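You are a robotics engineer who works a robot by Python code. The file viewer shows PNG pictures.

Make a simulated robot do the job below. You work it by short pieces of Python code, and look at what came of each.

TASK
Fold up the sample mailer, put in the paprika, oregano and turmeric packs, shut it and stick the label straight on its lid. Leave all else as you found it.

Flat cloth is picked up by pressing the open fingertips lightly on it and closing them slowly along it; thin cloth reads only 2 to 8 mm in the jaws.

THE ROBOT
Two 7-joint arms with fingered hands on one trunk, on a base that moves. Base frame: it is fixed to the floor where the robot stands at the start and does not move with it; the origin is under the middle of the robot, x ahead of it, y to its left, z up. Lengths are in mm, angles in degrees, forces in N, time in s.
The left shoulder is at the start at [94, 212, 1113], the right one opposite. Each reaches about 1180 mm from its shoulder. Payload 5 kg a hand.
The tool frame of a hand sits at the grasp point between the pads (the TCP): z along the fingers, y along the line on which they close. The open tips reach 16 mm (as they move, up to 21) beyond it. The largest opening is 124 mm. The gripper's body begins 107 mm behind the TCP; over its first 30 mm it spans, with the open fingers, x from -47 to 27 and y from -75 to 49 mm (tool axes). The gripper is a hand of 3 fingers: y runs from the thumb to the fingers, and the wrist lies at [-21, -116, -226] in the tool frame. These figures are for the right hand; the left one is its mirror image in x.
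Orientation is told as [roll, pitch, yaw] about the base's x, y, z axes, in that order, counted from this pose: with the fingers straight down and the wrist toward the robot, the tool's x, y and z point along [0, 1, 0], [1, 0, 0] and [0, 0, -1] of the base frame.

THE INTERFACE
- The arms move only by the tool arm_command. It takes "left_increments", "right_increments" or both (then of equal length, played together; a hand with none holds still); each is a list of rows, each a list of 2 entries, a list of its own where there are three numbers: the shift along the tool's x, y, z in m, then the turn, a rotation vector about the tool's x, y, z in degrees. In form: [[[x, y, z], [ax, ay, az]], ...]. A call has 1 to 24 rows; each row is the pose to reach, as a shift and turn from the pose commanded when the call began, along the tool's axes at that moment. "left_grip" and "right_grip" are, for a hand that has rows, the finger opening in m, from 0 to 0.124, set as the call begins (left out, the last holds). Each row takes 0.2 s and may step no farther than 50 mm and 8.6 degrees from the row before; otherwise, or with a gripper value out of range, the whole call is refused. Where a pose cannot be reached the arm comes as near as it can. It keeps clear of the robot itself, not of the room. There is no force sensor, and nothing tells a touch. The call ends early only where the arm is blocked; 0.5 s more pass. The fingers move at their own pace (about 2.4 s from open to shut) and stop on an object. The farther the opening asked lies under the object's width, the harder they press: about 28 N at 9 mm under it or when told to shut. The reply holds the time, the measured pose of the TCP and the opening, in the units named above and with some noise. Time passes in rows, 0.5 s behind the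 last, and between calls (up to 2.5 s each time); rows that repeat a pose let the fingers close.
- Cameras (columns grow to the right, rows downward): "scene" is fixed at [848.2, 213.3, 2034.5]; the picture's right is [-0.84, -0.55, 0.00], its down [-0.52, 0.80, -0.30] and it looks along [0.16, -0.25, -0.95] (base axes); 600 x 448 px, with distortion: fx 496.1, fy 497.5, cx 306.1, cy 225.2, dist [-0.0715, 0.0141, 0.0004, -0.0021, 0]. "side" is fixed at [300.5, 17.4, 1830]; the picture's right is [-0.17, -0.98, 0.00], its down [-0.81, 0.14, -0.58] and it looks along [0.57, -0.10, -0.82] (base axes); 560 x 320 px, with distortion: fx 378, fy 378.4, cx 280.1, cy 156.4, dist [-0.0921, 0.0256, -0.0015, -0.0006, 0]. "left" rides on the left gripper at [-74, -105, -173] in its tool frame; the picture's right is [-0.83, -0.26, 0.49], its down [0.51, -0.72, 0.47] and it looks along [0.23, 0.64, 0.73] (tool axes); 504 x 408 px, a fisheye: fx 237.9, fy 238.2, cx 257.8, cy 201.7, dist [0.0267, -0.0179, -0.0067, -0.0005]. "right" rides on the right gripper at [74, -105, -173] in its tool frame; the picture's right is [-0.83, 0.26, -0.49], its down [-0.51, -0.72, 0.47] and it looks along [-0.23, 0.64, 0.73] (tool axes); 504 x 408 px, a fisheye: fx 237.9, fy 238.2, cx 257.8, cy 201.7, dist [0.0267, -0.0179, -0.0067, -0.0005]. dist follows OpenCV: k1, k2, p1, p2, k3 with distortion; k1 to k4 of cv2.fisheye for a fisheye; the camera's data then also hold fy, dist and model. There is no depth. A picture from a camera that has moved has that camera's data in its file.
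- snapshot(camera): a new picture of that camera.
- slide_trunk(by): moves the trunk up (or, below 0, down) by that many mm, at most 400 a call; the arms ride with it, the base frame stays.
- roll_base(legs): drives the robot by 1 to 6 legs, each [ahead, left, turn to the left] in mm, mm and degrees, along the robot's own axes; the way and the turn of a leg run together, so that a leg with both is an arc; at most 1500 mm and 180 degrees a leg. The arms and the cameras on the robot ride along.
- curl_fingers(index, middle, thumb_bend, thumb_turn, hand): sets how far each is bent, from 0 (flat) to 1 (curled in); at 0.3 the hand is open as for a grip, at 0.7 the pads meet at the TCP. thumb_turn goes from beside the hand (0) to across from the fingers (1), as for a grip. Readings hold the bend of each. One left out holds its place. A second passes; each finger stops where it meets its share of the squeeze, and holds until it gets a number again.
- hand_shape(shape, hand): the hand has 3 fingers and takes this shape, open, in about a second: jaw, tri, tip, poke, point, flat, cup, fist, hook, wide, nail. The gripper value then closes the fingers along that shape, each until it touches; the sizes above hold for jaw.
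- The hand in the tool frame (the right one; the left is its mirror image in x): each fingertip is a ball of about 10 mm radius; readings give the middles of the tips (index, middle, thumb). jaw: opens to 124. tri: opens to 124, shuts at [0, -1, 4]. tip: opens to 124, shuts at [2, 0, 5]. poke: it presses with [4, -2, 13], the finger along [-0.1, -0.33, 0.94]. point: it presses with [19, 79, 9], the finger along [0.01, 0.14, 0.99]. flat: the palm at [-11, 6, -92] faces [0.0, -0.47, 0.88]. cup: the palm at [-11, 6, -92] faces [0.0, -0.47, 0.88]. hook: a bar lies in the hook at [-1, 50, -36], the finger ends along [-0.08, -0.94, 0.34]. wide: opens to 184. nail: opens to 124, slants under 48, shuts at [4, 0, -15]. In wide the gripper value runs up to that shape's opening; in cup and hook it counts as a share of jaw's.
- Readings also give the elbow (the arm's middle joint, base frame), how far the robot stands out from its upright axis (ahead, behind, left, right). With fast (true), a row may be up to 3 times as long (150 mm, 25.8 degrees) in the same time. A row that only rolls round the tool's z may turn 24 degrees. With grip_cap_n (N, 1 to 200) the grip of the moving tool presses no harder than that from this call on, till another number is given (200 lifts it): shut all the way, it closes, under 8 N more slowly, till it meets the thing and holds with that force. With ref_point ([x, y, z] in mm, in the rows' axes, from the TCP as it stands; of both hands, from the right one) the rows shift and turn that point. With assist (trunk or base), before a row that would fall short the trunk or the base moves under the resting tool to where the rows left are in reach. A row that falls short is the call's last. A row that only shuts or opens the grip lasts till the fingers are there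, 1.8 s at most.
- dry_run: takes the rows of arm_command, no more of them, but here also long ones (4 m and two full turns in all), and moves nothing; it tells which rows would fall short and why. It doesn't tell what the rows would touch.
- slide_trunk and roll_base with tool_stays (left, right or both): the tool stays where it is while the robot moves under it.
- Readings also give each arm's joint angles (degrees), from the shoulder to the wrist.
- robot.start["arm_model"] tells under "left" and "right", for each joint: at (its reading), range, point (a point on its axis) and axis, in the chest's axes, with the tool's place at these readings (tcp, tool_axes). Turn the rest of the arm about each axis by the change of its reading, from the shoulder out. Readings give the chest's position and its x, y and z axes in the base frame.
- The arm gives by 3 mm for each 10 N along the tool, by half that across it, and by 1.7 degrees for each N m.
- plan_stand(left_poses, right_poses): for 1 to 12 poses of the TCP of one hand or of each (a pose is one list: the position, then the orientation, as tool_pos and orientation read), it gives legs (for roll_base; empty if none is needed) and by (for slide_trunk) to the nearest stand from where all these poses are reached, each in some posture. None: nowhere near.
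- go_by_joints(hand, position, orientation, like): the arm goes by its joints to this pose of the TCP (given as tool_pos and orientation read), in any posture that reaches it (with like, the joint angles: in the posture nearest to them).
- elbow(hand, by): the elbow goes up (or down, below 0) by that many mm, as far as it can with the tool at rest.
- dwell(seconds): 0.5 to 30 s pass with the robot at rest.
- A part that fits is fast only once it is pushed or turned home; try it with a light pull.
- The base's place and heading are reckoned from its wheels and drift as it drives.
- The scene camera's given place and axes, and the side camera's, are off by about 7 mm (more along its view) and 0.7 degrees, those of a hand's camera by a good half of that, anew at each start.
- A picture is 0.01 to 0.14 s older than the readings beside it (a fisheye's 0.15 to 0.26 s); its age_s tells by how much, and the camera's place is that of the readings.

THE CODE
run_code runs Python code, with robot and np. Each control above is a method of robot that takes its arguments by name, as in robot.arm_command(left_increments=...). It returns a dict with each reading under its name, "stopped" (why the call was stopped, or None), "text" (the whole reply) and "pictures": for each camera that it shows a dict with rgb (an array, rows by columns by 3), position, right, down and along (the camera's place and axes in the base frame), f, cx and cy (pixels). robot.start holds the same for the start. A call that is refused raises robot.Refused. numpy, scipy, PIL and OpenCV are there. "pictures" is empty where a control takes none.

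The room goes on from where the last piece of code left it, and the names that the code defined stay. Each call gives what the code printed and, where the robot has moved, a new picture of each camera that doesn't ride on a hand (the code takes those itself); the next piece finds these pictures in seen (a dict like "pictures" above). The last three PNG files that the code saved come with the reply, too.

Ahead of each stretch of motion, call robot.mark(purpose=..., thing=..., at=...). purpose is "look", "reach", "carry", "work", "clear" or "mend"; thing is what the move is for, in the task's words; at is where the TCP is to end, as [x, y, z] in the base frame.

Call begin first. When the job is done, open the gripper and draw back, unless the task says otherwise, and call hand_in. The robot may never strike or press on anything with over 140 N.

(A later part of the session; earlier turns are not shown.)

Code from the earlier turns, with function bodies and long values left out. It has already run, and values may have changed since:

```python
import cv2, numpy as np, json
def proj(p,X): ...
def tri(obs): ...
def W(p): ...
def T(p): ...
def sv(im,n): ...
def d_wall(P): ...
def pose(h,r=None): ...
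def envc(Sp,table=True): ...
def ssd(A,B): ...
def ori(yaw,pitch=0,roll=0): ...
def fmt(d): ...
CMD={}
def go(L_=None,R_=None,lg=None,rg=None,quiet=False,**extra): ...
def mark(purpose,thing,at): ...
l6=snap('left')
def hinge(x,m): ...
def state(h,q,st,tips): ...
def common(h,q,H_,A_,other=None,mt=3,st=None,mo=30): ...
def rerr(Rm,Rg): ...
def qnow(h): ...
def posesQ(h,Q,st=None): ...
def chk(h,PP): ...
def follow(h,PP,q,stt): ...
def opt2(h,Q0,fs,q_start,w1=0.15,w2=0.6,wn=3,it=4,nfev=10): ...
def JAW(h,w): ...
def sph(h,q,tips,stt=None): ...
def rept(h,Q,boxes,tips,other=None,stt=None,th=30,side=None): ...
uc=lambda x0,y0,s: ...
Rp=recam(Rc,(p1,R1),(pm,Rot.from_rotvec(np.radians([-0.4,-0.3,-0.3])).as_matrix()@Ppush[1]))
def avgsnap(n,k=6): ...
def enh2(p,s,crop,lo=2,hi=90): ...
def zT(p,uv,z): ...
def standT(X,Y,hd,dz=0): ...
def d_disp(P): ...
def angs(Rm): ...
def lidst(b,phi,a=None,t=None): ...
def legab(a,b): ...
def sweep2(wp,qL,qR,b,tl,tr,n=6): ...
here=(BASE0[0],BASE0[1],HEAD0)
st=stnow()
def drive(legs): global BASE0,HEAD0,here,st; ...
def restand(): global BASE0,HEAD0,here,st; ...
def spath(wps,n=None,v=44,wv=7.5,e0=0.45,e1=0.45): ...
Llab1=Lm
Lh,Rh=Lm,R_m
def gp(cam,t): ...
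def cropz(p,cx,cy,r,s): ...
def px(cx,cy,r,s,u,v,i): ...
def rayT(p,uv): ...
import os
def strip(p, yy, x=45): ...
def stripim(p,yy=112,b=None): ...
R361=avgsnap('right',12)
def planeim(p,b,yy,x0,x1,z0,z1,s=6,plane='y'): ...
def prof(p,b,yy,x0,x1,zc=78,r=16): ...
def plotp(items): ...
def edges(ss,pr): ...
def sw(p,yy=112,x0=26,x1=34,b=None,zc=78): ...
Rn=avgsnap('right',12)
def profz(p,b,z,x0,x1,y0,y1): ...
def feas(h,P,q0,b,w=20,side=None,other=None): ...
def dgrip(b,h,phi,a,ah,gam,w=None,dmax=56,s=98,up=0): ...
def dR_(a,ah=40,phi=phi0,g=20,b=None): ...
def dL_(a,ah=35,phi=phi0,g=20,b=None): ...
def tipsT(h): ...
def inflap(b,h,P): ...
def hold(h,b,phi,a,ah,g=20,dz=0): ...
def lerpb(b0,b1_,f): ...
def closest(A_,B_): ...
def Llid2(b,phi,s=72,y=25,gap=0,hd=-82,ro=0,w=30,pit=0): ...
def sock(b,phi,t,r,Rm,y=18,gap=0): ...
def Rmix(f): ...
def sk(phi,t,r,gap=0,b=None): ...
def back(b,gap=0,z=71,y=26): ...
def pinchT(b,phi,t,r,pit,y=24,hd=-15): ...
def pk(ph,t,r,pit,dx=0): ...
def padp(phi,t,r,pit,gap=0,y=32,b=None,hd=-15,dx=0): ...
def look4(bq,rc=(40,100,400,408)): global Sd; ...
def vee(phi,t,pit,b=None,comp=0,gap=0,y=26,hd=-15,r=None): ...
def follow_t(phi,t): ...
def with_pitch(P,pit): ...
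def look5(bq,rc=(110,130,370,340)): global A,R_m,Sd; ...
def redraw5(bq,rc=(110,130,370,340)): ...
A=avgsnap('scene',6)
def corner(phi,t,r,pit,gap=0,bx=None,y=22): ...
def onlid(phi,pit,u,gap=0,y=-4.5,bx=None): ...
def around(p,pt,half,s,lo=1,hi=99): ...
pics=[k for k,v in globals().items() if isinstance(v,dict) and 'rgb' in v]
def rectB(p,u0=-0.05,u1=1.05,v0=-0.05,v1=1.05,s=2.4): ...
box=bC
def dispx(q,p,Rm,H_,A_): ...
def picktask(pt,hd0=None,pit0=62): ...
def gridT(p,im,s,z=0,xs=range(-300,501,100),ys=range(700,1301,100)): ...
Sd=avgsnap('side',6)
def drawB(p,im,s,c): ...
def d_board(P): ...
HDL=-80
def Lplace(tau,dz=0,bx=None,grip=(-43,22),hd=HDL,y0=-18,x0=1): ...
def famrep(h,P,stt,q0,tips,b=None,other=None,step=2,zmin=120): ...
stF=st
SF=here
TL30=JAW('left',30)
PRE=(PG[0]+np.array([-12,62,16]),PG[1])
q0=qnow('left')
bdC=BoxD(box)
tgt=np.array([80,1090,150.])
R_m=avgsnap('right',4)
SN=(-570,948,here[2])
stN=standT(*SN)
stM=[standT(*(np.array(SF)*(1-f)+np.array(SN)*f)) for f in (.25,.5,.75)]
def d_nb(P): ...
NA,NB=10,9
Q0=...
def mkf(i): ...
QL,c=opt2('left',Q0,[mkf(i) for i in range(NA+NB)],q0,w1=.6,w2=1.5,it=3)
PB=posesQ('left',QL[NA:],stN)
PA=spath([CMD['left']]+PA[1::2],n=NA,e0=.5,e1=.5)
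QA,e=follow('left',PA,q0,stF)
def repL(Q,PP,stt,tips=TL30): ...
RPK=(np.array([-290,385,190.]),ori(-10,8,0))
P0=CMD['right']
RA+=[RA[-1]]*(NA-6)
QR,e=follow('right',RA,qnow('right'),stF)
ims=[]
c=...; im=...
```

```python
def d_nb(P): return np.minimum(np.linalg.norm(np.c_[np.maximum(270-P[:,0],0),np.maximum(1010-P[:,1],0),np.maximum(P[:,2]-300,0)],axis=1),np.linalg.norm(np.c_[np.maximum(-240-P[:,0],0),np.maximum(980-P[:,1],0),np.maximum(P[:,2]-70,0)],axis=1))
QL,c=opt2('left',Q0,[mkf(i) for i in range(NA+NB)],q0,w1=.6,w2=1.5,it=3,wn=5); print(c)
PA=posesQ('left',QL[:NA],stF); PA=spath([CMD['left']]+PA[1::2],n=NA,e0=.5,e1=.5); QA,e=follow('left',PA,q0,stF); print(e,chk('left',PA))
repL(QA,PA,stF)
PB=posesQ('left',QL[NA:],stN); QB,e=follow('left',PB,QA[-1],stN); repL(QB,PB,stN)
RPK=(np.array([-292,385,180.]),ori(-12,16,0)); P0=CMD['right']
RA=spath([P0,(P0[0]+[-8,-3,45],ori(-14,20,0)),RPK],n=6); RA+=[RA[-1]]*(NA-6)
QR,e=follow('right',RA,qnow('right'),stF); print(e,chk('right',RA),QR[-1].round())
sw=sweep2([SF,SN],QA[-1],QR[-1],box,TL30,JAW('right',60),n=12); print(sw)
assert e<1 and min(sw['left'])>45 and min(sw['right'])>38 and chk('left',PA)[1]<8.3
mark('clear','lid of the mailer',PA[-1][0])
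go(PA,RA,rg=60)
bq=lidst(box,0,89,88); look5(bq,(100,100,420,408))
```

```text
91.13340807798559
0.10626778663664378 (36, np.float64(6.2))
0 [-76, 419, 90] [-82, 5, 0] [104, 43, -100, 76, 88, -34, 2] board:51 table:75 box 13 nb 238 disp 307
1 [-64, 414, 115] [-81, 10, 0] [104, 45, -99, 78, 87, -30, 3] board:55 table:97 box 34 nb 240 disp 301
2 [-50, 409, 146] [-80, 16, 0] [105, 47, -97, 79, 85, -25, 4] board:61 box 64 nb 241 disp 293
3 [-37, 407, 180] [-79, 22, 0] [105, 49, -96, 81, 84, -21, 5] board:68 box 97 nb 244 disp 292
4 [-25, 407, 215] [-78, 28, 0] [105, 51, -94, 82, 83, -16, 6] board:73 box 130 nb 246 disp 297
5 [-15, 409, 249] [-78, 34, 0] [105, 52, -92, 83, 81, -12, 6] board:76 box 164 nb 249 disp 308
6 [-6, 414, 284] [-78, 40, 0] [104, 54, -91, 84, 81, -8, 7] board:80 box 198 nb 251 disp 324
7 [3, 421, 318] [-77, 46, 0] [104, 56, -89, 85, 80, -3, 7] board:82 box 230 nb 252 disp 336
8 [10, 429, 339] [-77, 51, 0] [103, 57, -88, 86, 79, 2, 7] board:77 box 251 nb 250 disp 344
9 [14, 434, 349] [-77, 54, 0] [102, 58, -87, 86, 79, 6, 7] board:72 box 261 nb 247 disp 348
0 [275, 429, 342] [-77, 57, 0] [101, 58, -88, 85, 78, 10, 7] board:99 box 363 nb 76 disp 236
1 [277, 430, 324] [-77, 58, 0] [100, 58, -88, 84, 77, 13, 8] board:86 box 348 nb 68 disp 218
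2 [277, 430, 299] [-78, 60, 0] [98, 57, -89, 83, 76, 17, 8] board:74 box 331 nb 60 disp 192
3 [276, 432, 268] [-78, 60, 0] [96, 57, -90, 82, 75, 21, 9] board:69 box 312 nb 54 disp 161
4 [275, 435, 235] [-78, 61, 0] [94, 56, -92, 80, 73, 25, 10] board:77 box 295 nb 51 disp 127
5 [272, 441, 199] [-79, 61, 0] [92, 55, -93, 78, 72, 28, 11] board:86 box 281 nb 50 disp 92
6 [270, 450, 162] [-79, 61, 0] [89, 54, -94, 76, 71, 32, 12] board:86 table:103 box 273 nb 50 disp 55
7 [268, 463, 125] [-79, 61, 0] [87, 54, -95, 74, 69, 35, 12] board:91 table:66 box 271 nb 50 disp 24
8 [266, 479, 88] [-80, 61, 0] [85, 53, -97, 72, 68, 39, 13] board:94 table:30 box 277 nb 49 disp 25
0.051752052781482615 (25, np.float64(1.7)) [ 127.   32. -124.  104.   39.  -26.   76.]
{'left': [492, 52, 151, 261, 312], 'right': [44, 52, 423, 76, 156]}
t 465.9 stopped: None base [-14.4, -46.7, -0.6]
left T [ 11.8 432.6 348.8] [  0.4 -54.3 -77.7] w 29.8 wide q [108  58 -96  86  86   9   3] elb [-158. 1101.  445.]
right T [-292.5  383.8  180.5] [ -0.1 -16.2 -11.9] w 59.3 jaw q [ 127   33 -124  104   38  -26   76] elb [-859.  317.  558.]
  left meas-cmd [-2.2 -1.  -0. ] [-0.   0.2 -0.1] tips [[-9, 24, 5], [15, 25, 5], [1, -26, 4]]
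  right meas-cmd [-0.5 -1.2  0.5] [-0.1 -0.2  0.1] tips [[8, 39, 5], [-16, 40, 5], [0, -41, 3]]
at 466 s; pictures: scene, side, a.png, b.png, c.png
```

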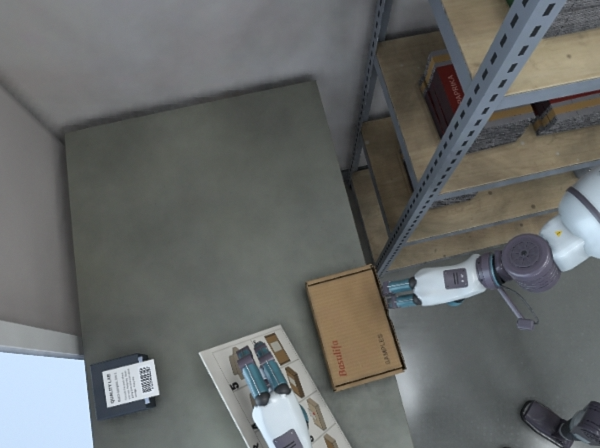

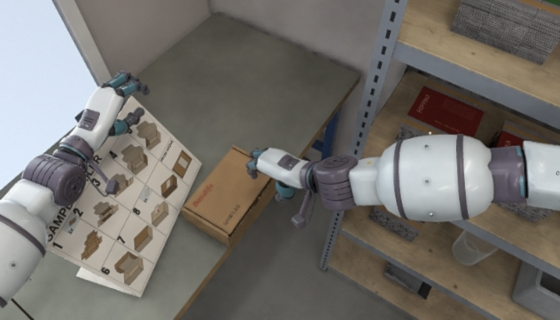

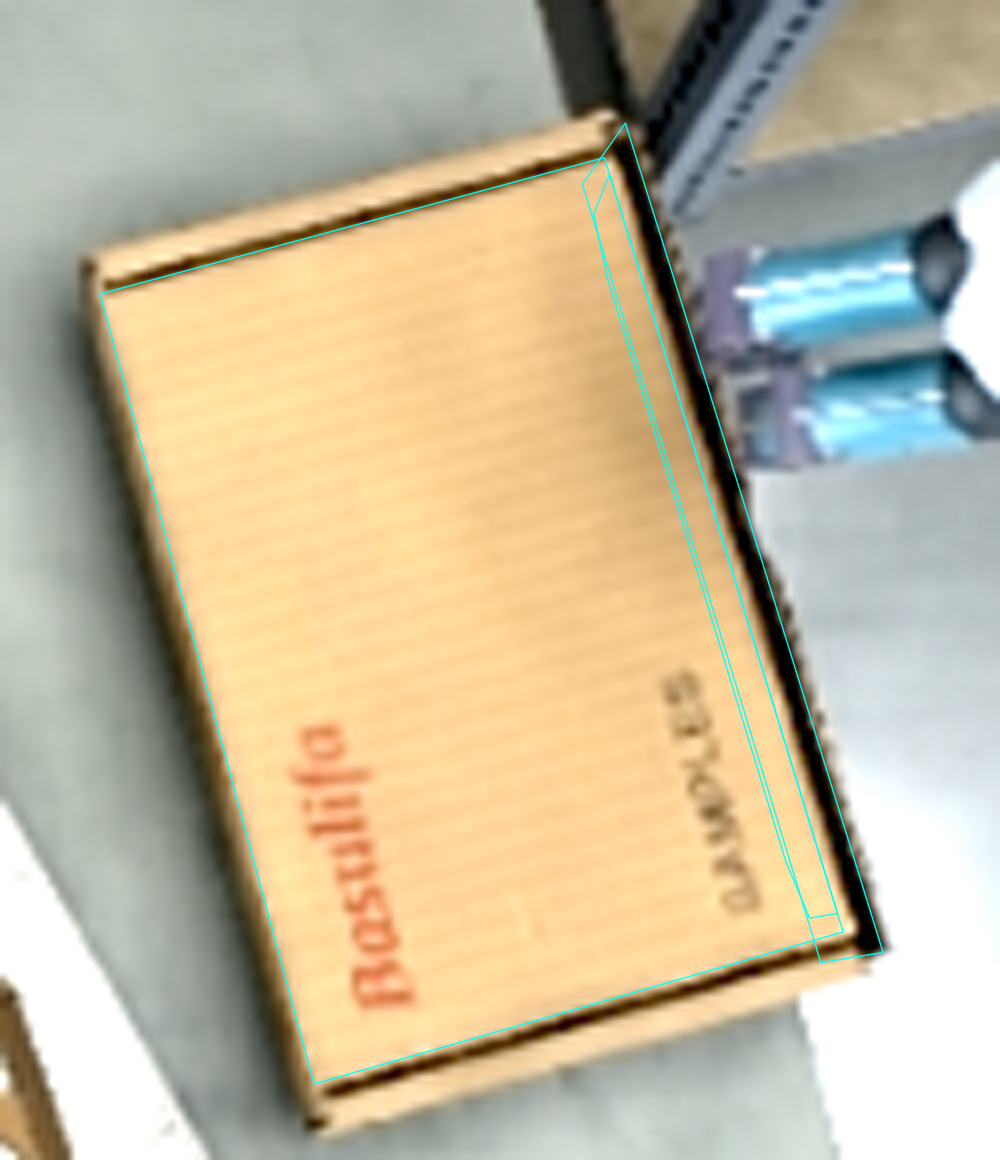

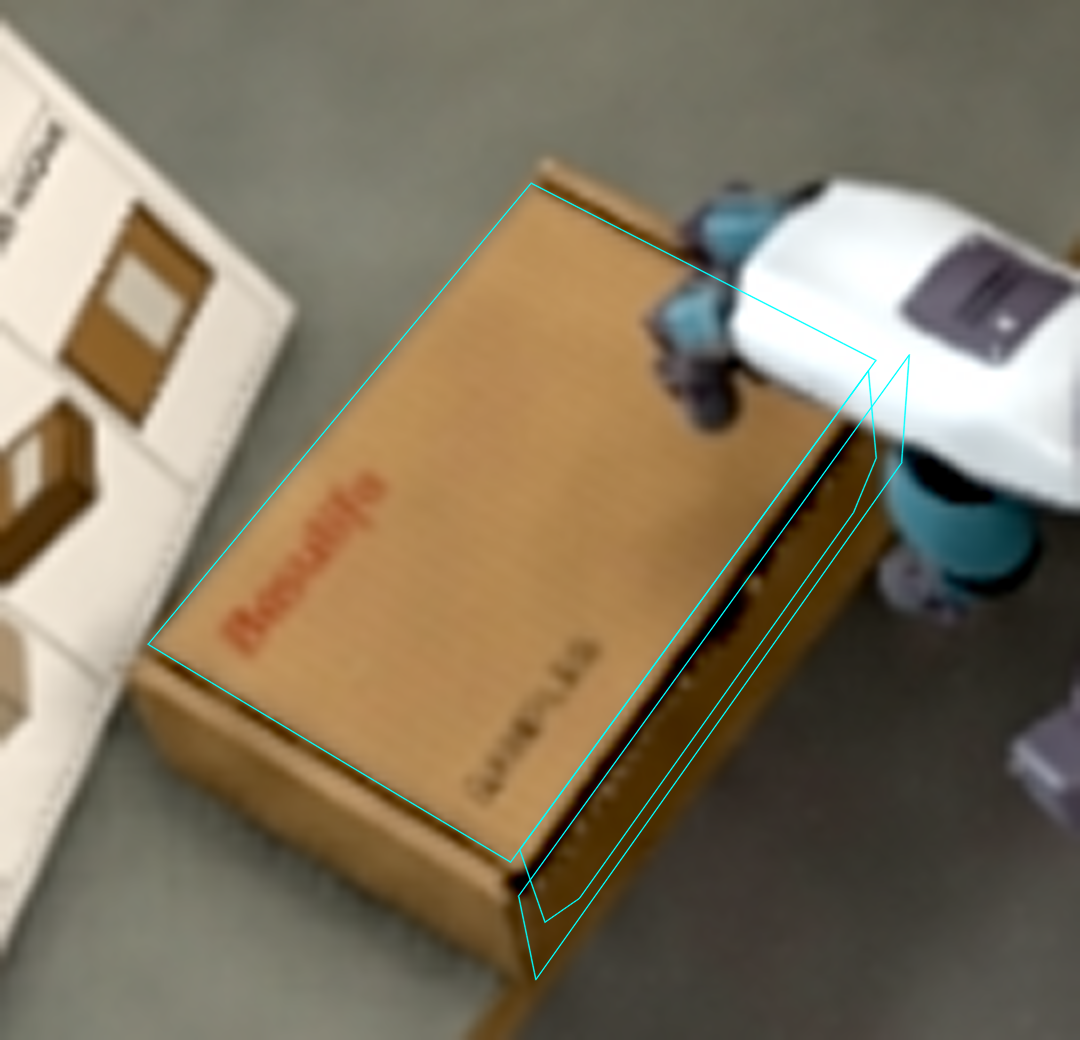

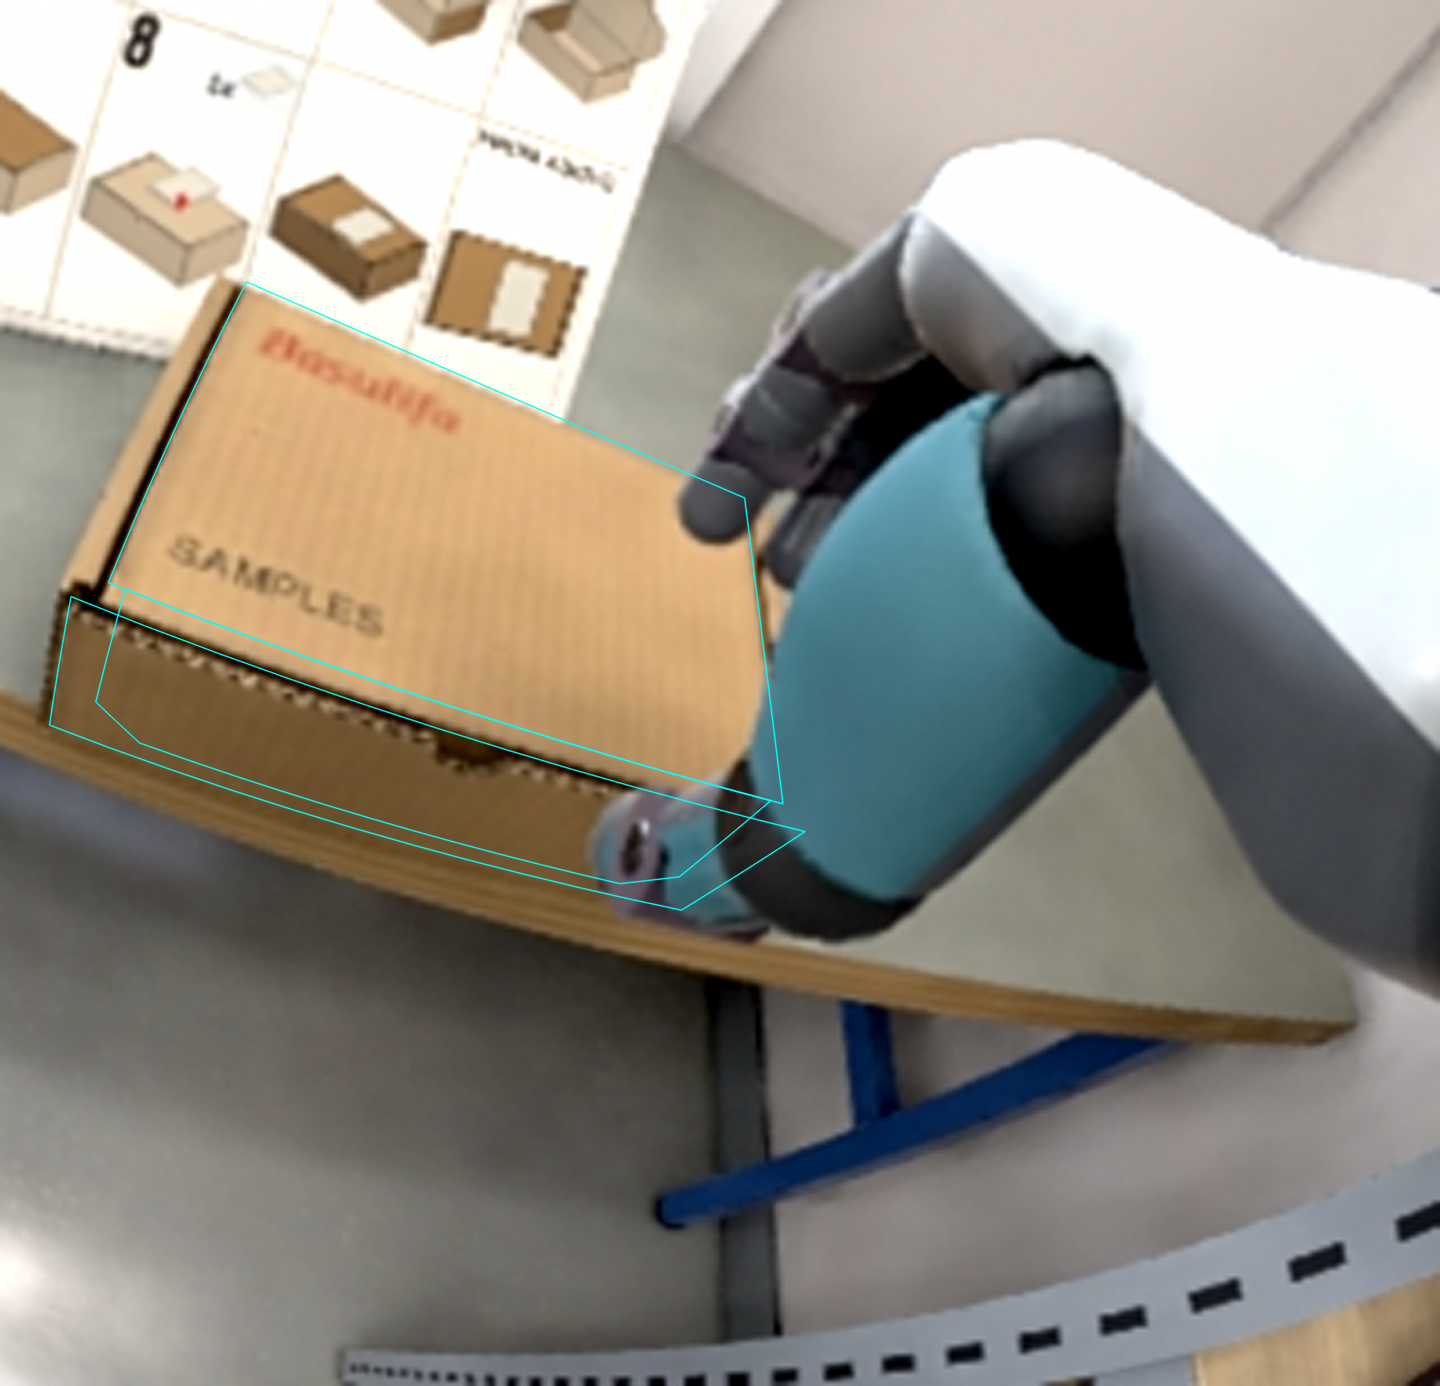

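```python
A_closed=A; Sd_closed=Sd; R_closed=R_m; L_closed=avgsnap('left',5)
restand(); SF=here; SN=(-570,952,here[2])
sw=sweep2([SF,SN],qnow('left'),qnow('right'),box,TL30,JAW('right',60),n=16); print(sw)
leg=legab(SF,SN); print(leg); assert min(sw['left'])>45 and min(sw['right'])>38
mark('reach','label',CMD['left'][0]+[SN[0]-SF[0],SN[1]-SF[1],0])
r=drive([leg]); print(r['text'][:300])
Lm=avgsnap('left',5); A=avgsnap('scene',6)
for n in 'abc':
    if os.path.exists(n+'.png'): os.remove(n+'.png')
LAB=np.array([[263,355,72],[379,355,72],[379,433,72],[263,433,72.]])
def drawP(p,im,s,c,pg,col=(0,255,255)):
    for a,b_ in zip(pg,np.roll(pg,-1,0)):
        uv=proj(p,W(a+(b_-a)*np.linspace(0,1,12)[:,None]))
        if abs(uv).max()<2000: cv2.polylines(im,[(((uv-c[:2]+.5)*s)*16).astype(np.int32)],False,col,1,cv2.LINE_AA,4)
    return im
c=(0,0,504,408); im=drawB(Lm,enh2(Lm,2.8,c,1,99),2.8,c); drawP(Lm,im,2.8,c,LAB); sv(im,'a.png')
c=(40,280,440,448); im=drawB(A,enh2(A,3.6,c,1,99),3.6,c); drawP(A,im,3.6,c,LAB)
for h in ('left','right'):
    for tp_ in tipsT(h): cv2.circle(im,tuple(((proj(A,W(tp_))[0]-c[:2]+.5)*3.6).astype(int)),4,(255,0,0),1)
sv(im,'b.png')
```

```text
{'left': [490, 50, 153, 259, 315], 'right': [42, 53, 425, 75, 154]}
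[np.float64(172.46725234124588), np.float64(190.89159401275765), np.float64(0.0)]
t 468.8 stopped: None base [160.2, 137.6, -0.7]
left T [263.3 424.6 348.6] [  0.4 -54.2 -77.8] w 29.8 wide q [108  58 -96  86  86   9   3] elb [  98. 1095.  445.]
right T [-40.3 375.1 180.5] [  0.1 -16.2 -12.2] w 59.3 jaw q [ 127   33 -124  104   38  -26   76] elb [-608.  313.  557.]
  left meas-cmd [-3.6 -0.9 -0.2] [ 0.1  0.3 -0.1] tips [[-9, 24, 5], [15, 25, 5], [1, -26, 4]]
  right meas-cmd [-1.1 -2.3  0.5] [ 0.1 -0.2 -0. ] tips [[8, 39, 5], [-16, 40, 5], [0, -41, 3]]
None (np.float64(-573.4596232736686), np.float64(948.4534106479987), np.float64(-48.86296609175439))
clock: 468.8
left_tool_pos: [1109.1, 409.9, 1200.6]
left_orientation: [0.4, -54.2, -29.7]
left_grip_width: 29.8
left_shape: wide
left_bend: [0.6, 0.6, 0.6, 1.0]
left_fingertips: [[-8.6, 23.8, 4.7], [15.3, 24.9, 4.8], [1.0, -26.2, 4.5]]
left_joint angles: [108.5, 58.2, -96.0, 86.3, 86.1, 8.7, 3.3]
le
at 469 s; pictures: scene, side, a.png, b.png
```

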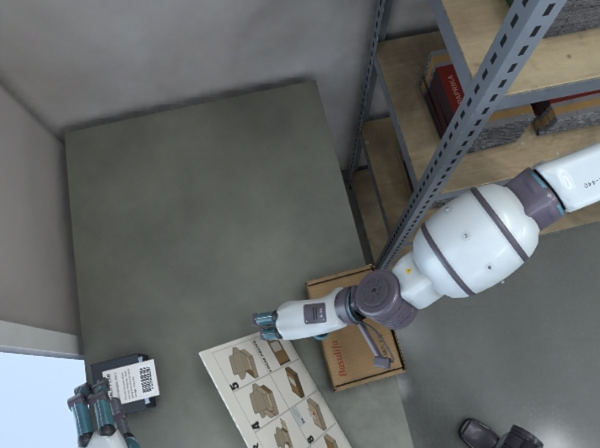

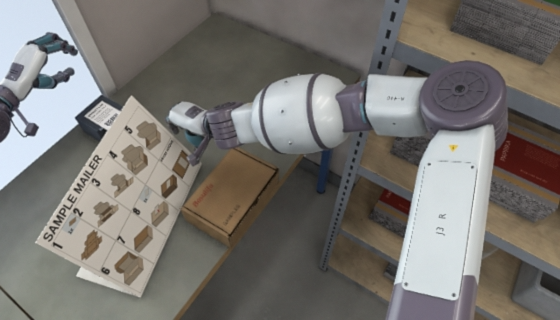

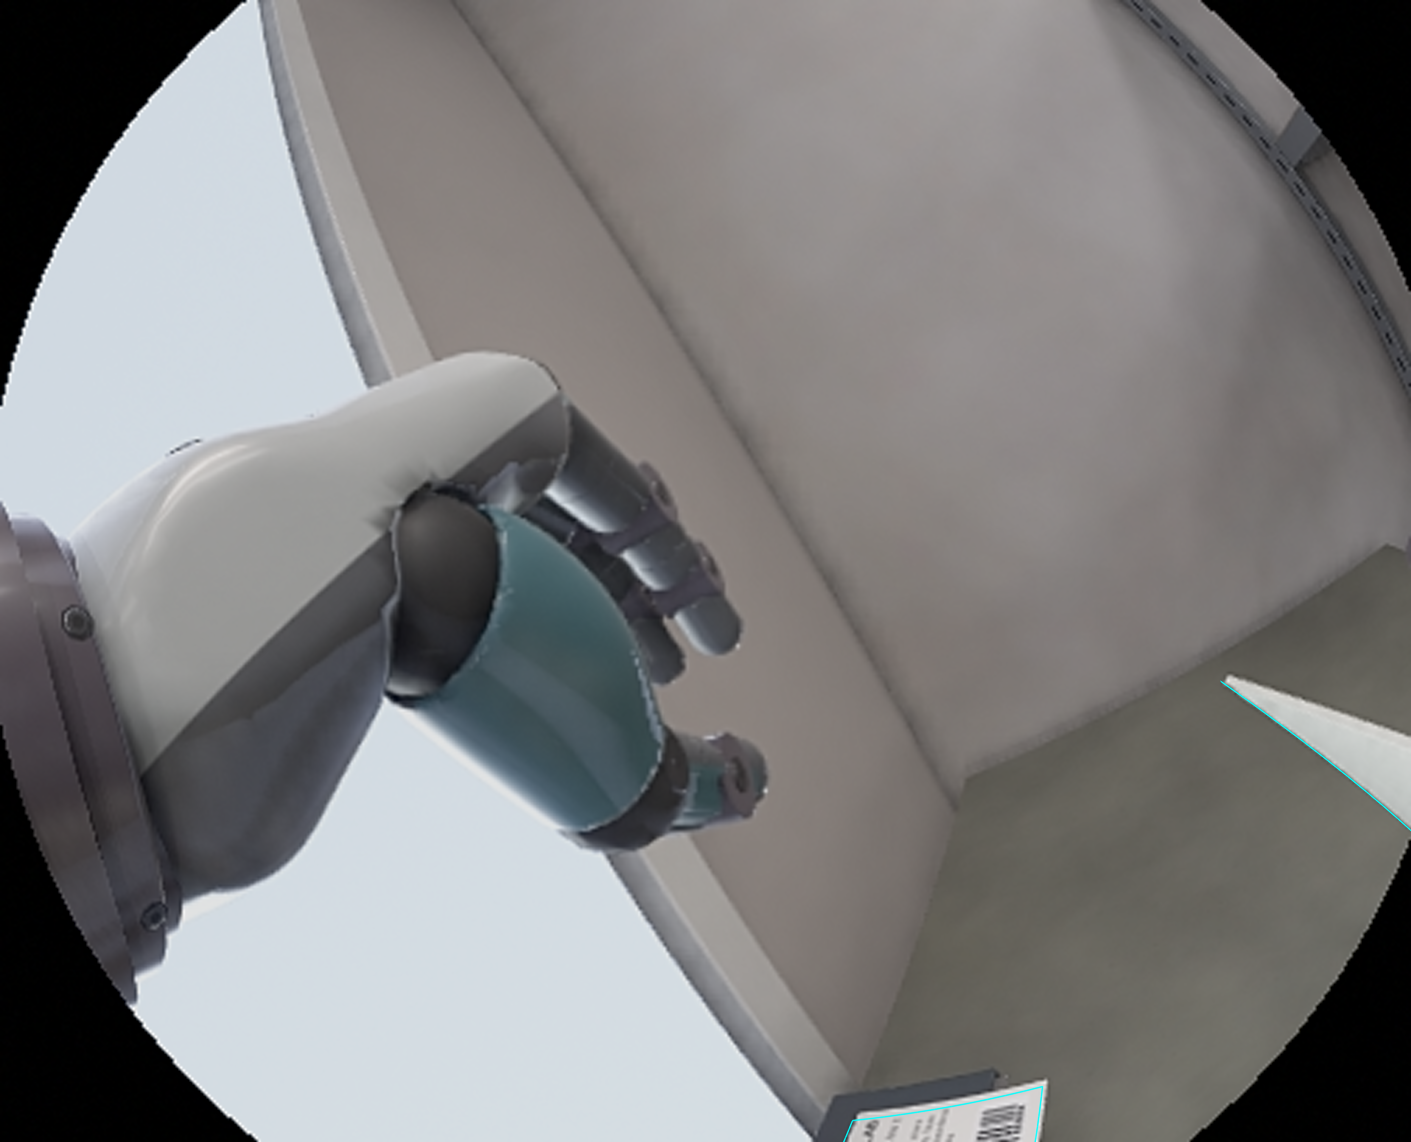

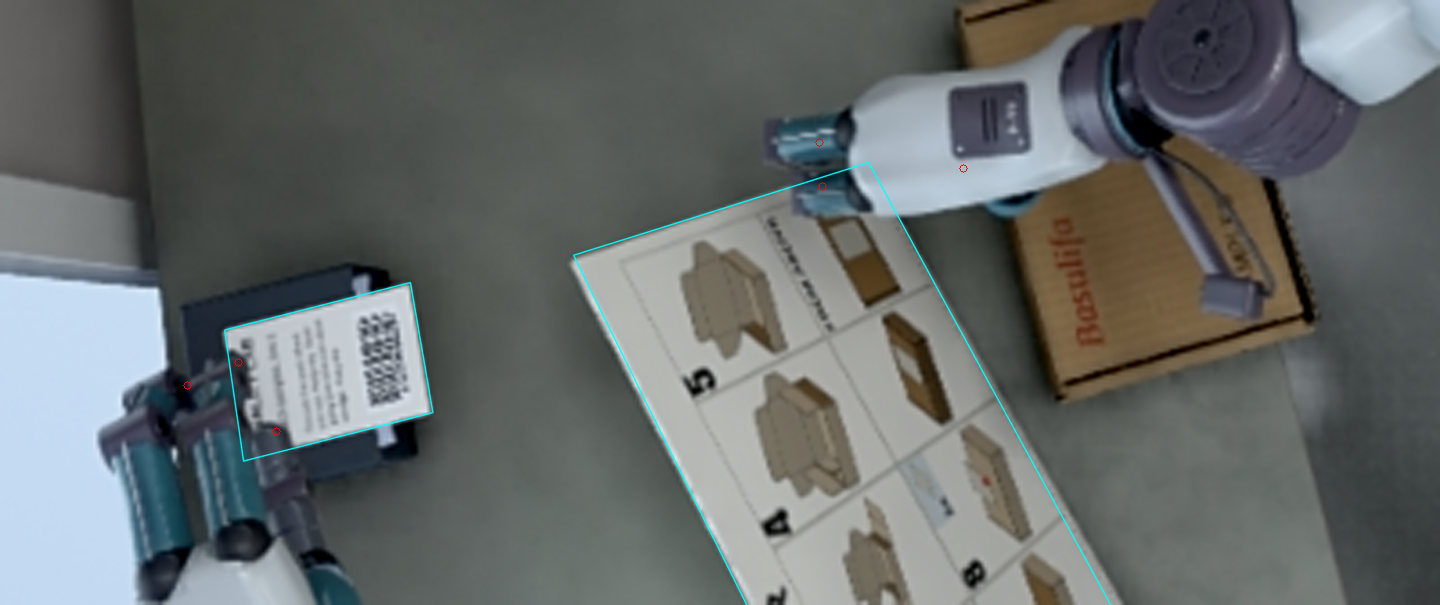

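```python
Lab3=Lm
PRE=(np.array([268,472,97.]),ori(HDL,61,0))
PB=spath([CMD['left'],(np.array([277,432,270.]),ori(-78.5,58,0)),(np.array([272,452,160.]),ori(-79.5,60.5,0)),PRE],v=42)
QB,e=follow('left',PB,qnow('left'),st); print(e,chk('left',PB)); repL(QB,PB,st)
assert e<1 and min(envc(sph('left',q,TL30,st))['board'] for q in QB)>55
mark('reach','label',PRE[0])
go(PB,None)
Lm=avgsnap('left',6); A=avgsnap('scene',8); Lab4=Lm
for n in 'abc':
    if os.path.exists(n+'.png'): os.remove(n+'.png')
c=(150,130,400,380); im=enh2(Lm,5,c,1,99); drawP(Lm,im,5,c,LAB); sv(im,'a.png')
c=(80,330,220,448); im=enh2(A,8,c,1,99); drawP(A,im,8,c,LAB)
for tp_ in tipsT('left'): cv2.circle(im,tuple(((proj(A,W(tp_))[0]-c[:2]+.5)*8).astype(int)),4,(255,0,0),1)
sv(im,'b.png')
```

```text
0.11883180553191196 (39, np.float64(1.7))
0 [270, 426, 331] [-78, 55, 0] [108, 58, -98, 85, 83, 12, 7] board:93 box 357 nb 88 disp 226
1 [275, 429, 299] [-78, 57, 0] [106, 57, -100, 83, 79, 17, 10] board:78 box 338 nb 75 disp 193
2 [277, 433, 260] [-79, 58, 0] [103, 56, -101, 81, 77, 23, 11] board:73 box 315 nb 62 disp 154
3 [276, 439, 221] [-79, 59, 0] [100, 56, -102, 79, 76, 28, 11] board:84 box 296 nb 53 disp 115
4 [273, 447, 183] [-79, 60, 0] [97, 55, -103, 77, 75, 32, 12] board:88 box 282 nb 50 disp 76
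5 [271, 456, 145] [-80, 61, 0] [94, 54, -104, 75, 74, 36, 12] board:87 table:88 box 275 nb 50 disp 39
6 [269, 466, 114] [-80, 61, 0] [92, 53, -104, 73, 73, 40, 12] board:89 table:56 box 274 nb 52 disp 18
7 [268, 472, 97] [-80, 61, 0] [91, 53, -105, 72, 73, 41, 13] board:92 table:39 box 275 nb 52 disp 19
t 470.9 stopped: None base [160.2, 137.6, -0.7]
left T [265.6 473.1  97.3] [ -0.9 -60.7 -79.6] w 29.8 wide q [  90   53 -104   72   72   41   13] elb [  88. 1067.  343.]
right T [-40.  375.1 180.6] [  0.1 -16.2 -12.2] w 59.3 jaw q [ 127   33 -124  104   38  -26   76] elb [-608.  313.  557.]
  left meas-cmd [-2.4  1.1  0.3] [ 0.2  0.5 -0.4] tips [[-9, 24, 5], [15, 25, 5], [1, -26, 4]]
  right meas-cmd [-0.8 -2.2  0.6] [ 0.1 -0.2 -0. ] tips [[8, 39, 5], [-16, 40, 5], [0, -41, 3]]
at 471 s; pictures: scene, side, a.png, b.png
```

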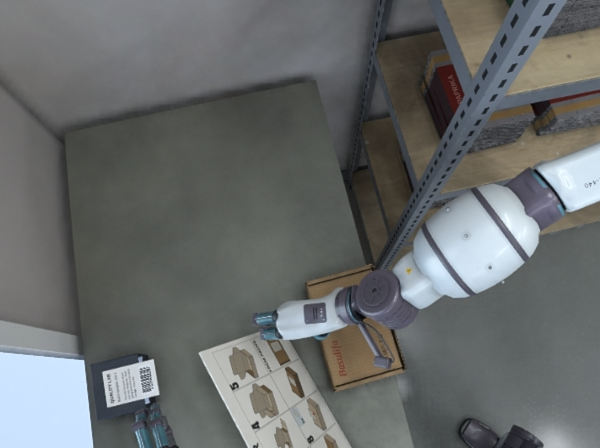

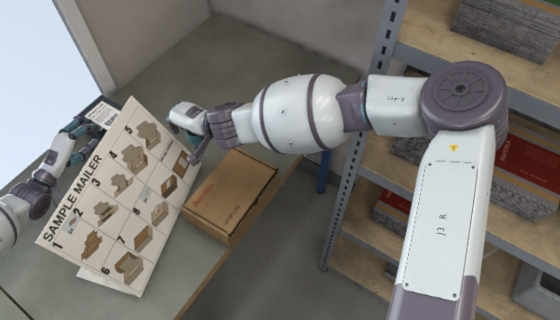

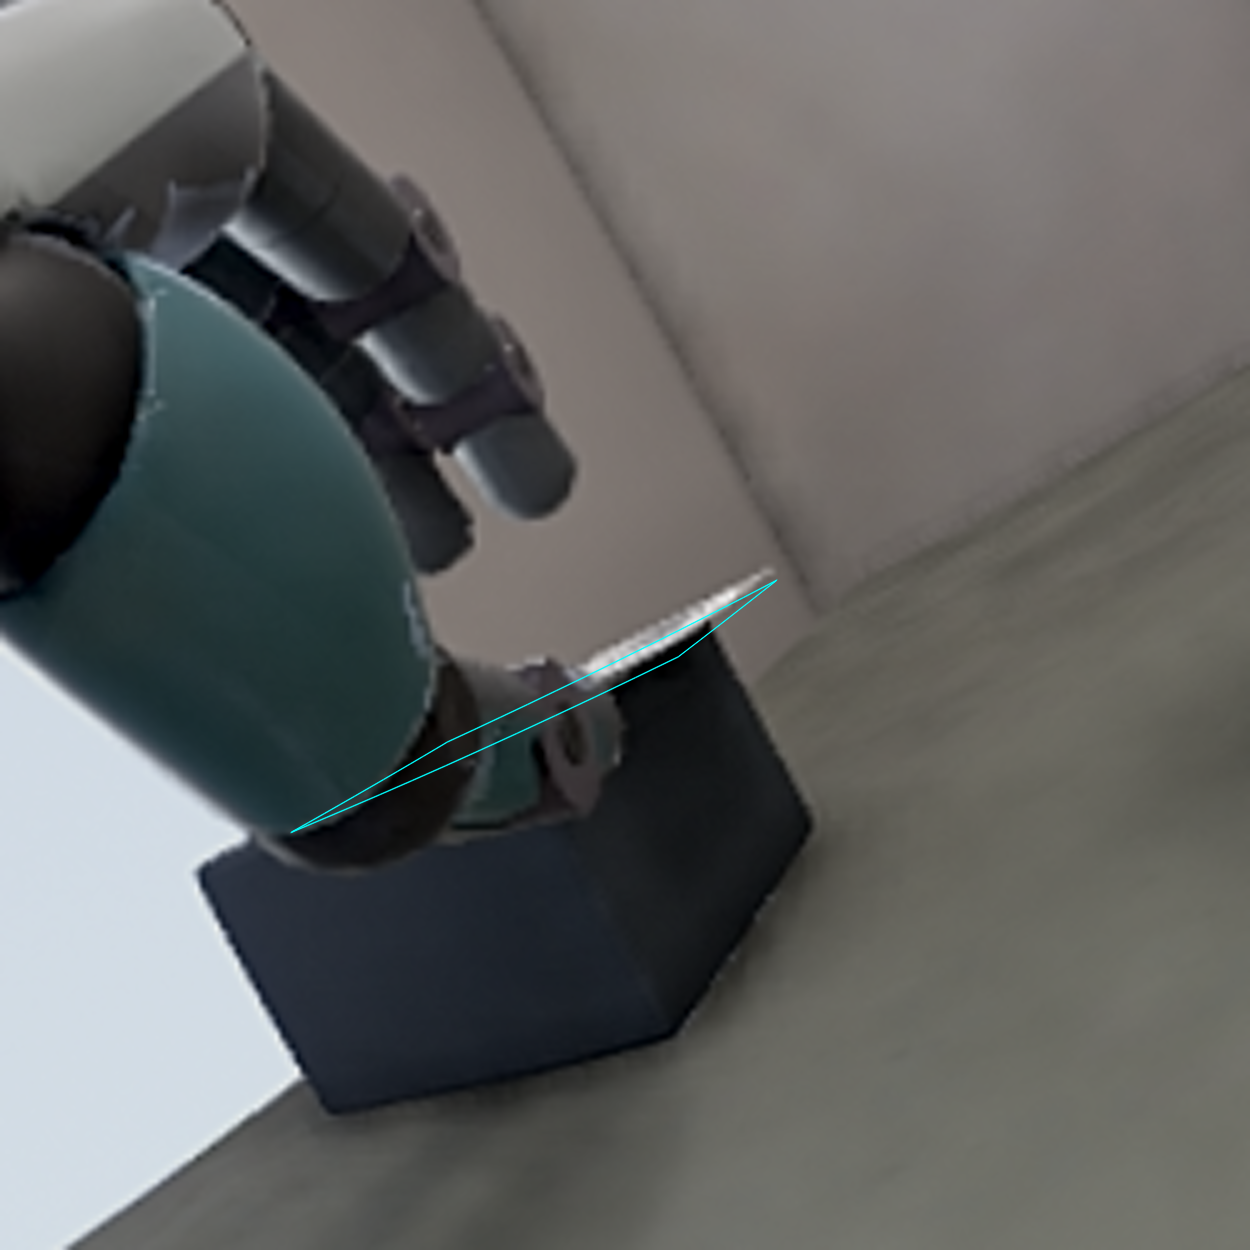

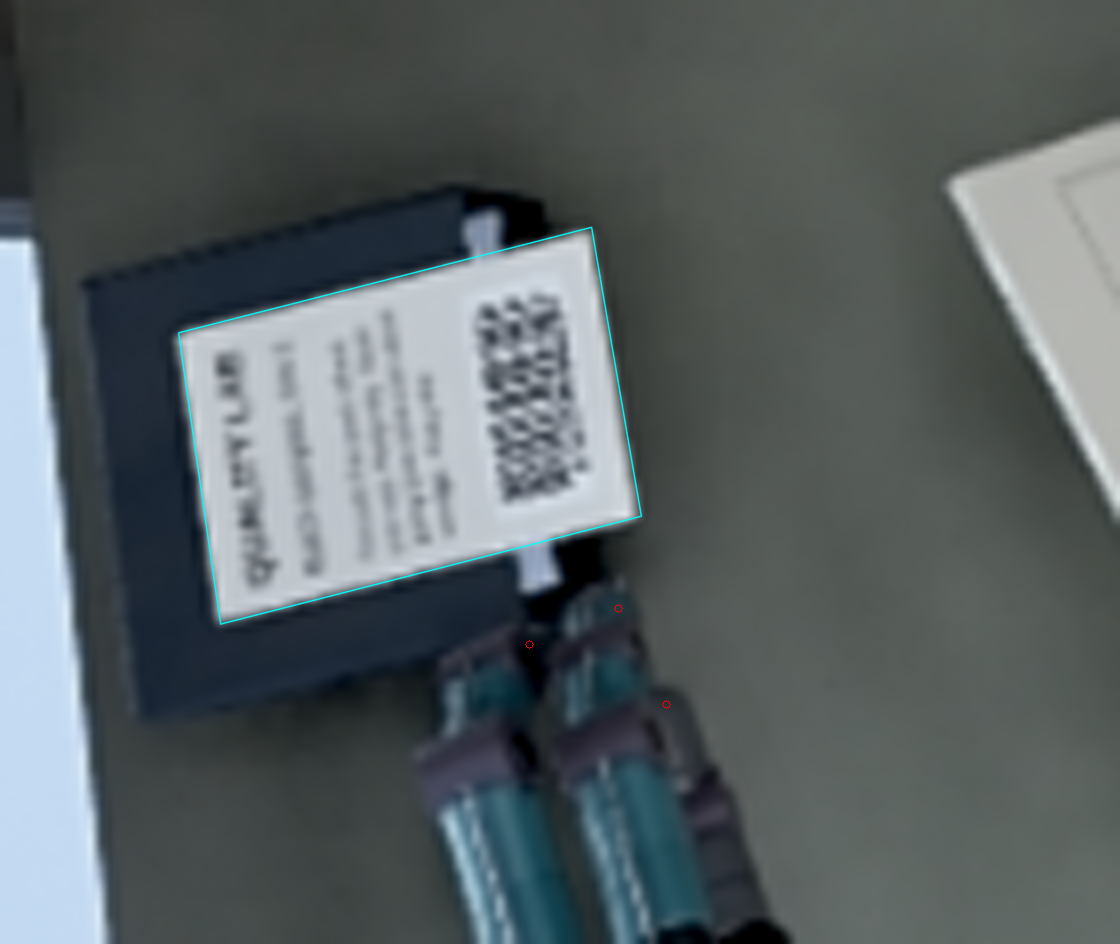

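```python
for n in 'abc':
    if os.path.exists(n+'.png'): os.remove(n+'.png')
c3=(280,365,400,408); im=enh2(Lab3,12,c3,1,99); sv(im,'a.png')
c4=(245,225,325,285); im=enh2(Lab4,16,c4,1,99); sv(im,'b.png')
f4=uc(150,130,5)
for nm,uv in [('disp FL bottom',(675,1035)),('disp FR bottom',(812,822)),('disp rear L bottom',(333,1113))]: print(nm,zT(Lab4,f4(*uv),0).round(1))
p,Rm=pose('left')
for tp_ in tipsT('left'): print(((proj(Lab4,W(tp_))[0]-[150,130]+.5)*5).round())
```

```text
disp FL bottom [[297.7 446.9   0. ]]
disp FR bottom [[298.  325.8   0. ]]
disp rear L bottom [[402.5 445.8   0. ]]
[538. 471.]
[433. 526.]
[568. 734.]
at 471 s; pictures: a.png, b.png
```

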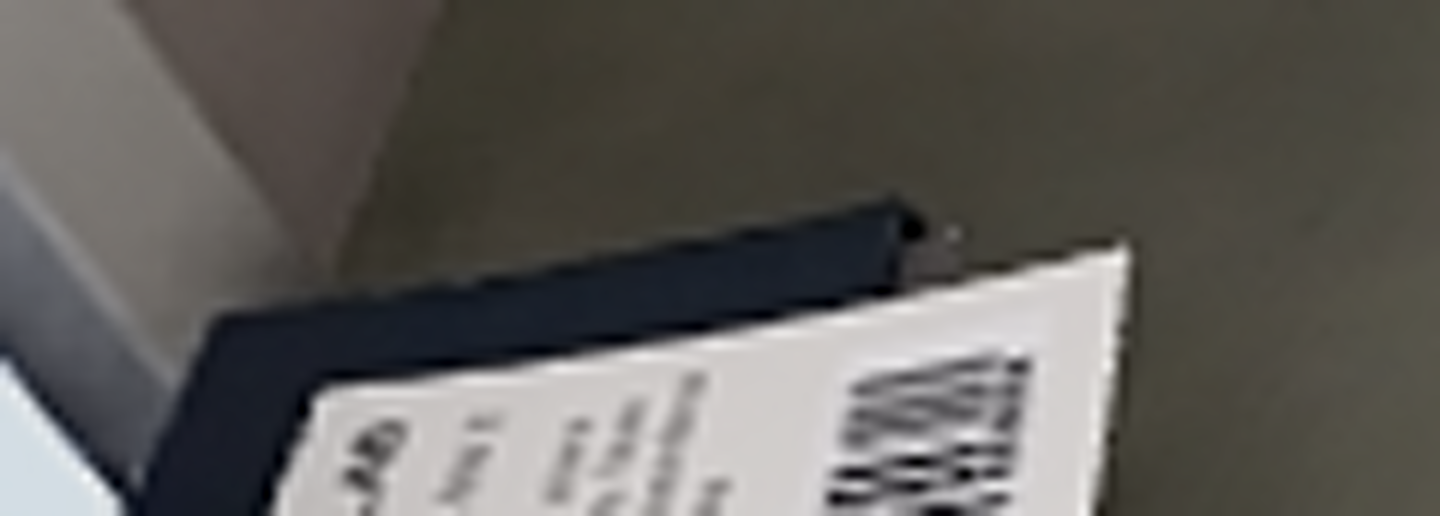

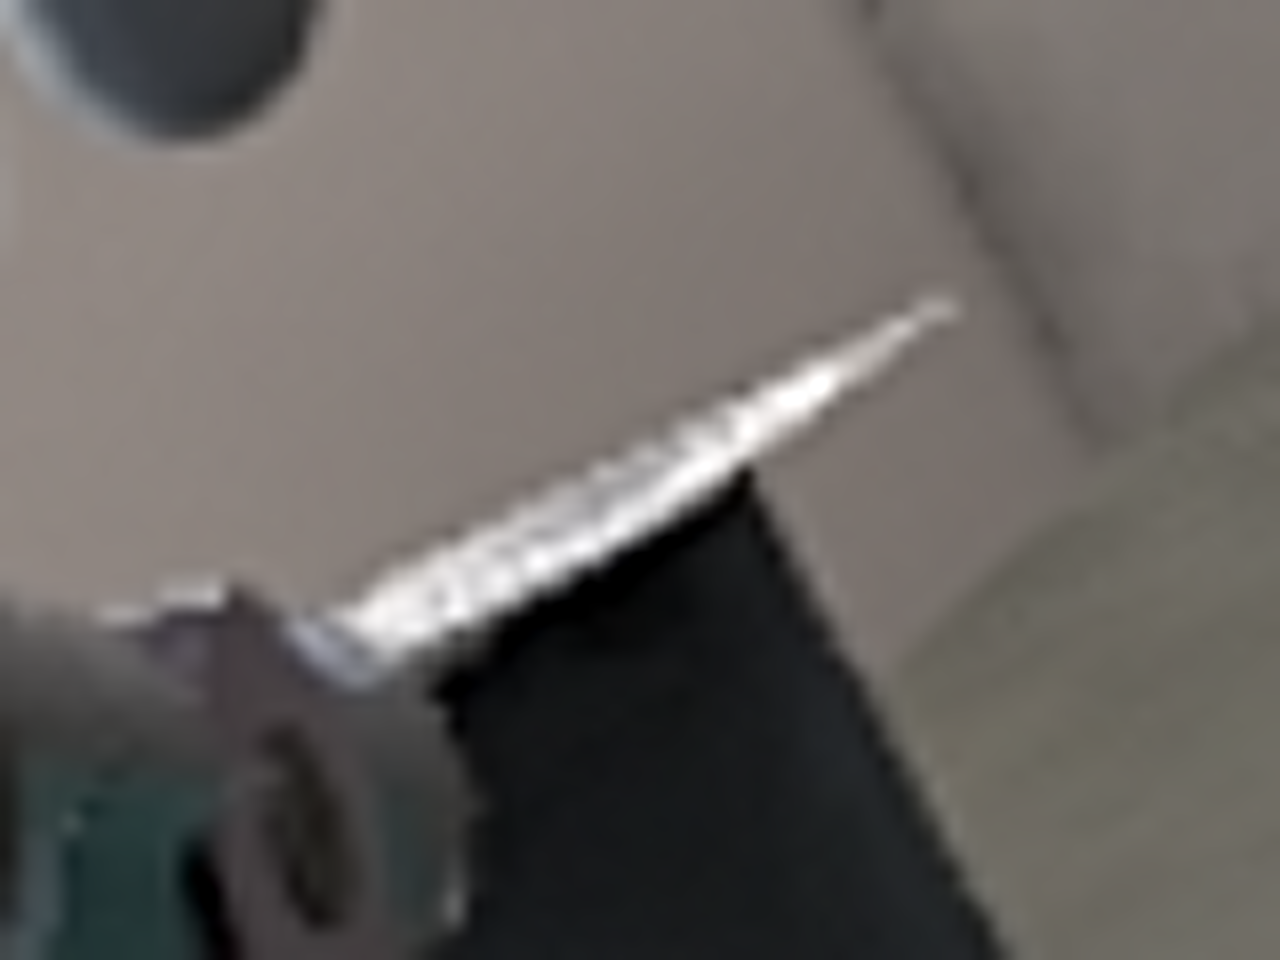

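```python
u3=uc(280,365,12)(1130,243); u4=uc(245,225,16)(958,303); uA=uc(80,330,8)(592,228)
X,res=tri([(Lab3,u3),(Lab4,u4)]); print(T(X).round(1),res)
print(zT(A,uA,73).round(1), zT(Lab3,u3,73).round(1), zT(Lab3,uc(280,365,12)(316,392),73).round(1), 'disp top FR',zT(Lab3,uc(280,365,12)(900,200),71).round(1),'bar',zT(Lab3,uc(280,365,12)(958,230),71).round(1))
o,d=rayT(Lab4,u4); print(o.round(1),[(o+d*(Y-o[1])/d[1]).round(1) for Y in (345,350,355)])
X,res=tri([(Lab3,uc(280,365,12)(900,200)),(Lab4,uc(245,225,16)(748,468))]); print(T(X).round(1),res)
fA=uc(80,330,8)
for nm,uv,z in [('FL',(641,517),73),('FR',(592,228),73),('BL',(220,623),73),('BR',(179,333),73),('bar L front',(560,585),71),('bar R front',(500,212),71)]: print(nm,zT(A,fA(*uv),z).round(1))
print(tipsT('left').round(1)); print('thumb in scene',zT(A,fA(668,722),tipsT('left')[2,2]).round(1),'index',zT(A,fA(600,612),tipsT('left')[0,2]).round(1))
```

```text
[261.  353.   74.3] [array([-1.1,  0.5]), array([ 1.2, -0.5])]
[[262.4 355.7  73. ]] [[259.8 351.4  73. ]] [[376.  350.7  73. ]] disp top FR [[294.  330.9  71. ]] bar [[284.8 339.3  71. ]]
[164.2 652.7  90. ] [array([265.4, 345. ,  74. ]), array([263.7, 350. ,  74.3]), array([262.1, 355. ,  74.5])]
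[295.5 328.8  68.6] [array([-0.2,  0.1]), array([ 0.2, -0.1])]
FL [[262.6 433.6  73. ]]
FR [[262.4 355.7  73. ]]
BL [[378.5 433.1  73. ]]
BR [[378.2 355.6  73. ]]
bar L front [[287.6 445.4  71. ]]
bar R front [[287.1 345.   71. ]]
[[259.9 456.1 115.8]
 [283.6 459.5 116.5]
 [264.9 482.   72.2]]
thumb in scene [[265.1 486.7  72.2]] index [[264.6 456.1 115.8]]
at 471 s; pictures: none, as the robot has not moved
```

```python
LABh=np.array([[260.5,351.5,73.5],[376.5,351.5,73.5],[376.5,429.5,73.5],[260.5,429.5,73.5]])
HDL=-76; RG=ori(HDL,61.5,0); oL2=np.array([2.4,-1.1,-.3]); mid=np.array([274.3,412,73.5])
PG=(mid-RG@[0,-.5,4.5]+oL2,RG); print(PG[0], (PG[0]-oL2+JAW('left',3)@RG.T).round(1))
PP=[(np.array([268,468,89.]),ori(-79,61,0)),(np.array([268.5,456,79.]),ori(-77.5,61.3,0)),(PG[0]+[-3.5,22,0.3],RG),(PG[0]+[-1,6,0],RG),PG]
Q,e=follow('left',PP,qnow('left'),st); print(e,chk('left',PP)); repL(Q,PP,st)
assert e<1 and min(envc(sph('left',q,TL30,st))['board'] for q in Q)>45
mark('reach','label',PG[0])
go(PP,None)
def lookL(pg=None,c=(205,185,335,305),cA=(80,330,220,448)):
    global Lm,A
    Lm=avgsnap('left',6); A=avgsnap('scene',8)
    for n in 'abc':
        if os.path.exists(n+'.png'): os.remove(n+'.png')
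    im=enh2(Lm,9,c,1,99)
    if pg is not None: drawP(Lm,im,9,c,pg)
    sv(im,'a.png'); im=enh2(A,8,cA,1,99)
    if pg is not None: drawP(A,im,8,cA,pg)
    sv(im,'b.png')
lookL(LABh); print(tipsT('left').round(1))
```

```text
[275.80099462 414.50571365  75.78662298] [[268.  404.1  83.8]
 [291.3 409.9  83.8]
 [272.6 418.8  63.7]]
0.10535369504086446 (20, np.float64(1.5))
0 [268, 468, 89] [-79, 61, 0] [89, 52, -103, 71, 74, 41, 11] board:89 table:31 box 269 nb 56 disp 15
1 [268, 456, 79] [-78, 61, 0] [88, 50, -102, 70, 76, 41, 8] board:83 table:20 box 258 nb 63 disp 3
2 [272, 437, 76] [-76, 61, 0] [87, 48, -101, 68, 78, 40, 6] board:72 table:16 box 247 nb 72 disp -10
3 [275, 421, 76] [-76, 61, 0] [88, 46, -101, 65, 78, 40, 7] board:62 table:16 box 243 nb 80 disp -13
4 [276, 415, 76] [-76, 61, 0] [88, 45, -101, 64, 78, 40, 7] board:59 table:16 box 242 nb 83 disp -13
t 472.2 stopped: None base [160.2, 137.6, -0.7]
left T [273.1 415.2  74.7] [ -0.7 -61.4 -75.8] w 29.8 wide q [  88   46 -102   65   79   40    7] elb [  78. 1011.  315.]
right T [-40.1 375.  180.3] [  0.1 -16.2 -12.2] w 59.3 jaw q [ 127   33 -124  104   38  -26   76] elb [-608.  313.  557.]
  left meas-cmd [-2.7  0.7 -1.1] [ 0.   0.3 -0.4] tips [[-9, 24, 5], [15, 25, 5], [1, -26, 4]]
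  right meas-cmd [-0.9 -2.3  0.3] [ 0.1 -0.2 -0. ] tips [[8, 39, 5], [-16, 40, 5], [0, -41, 3]]
[[268.5 398.2  93.4]
 [291.9 403.2  94.2]
 [271.9 423.8  49.5]]
at 472 s; pictures: scene, side, a.png, b.png
```

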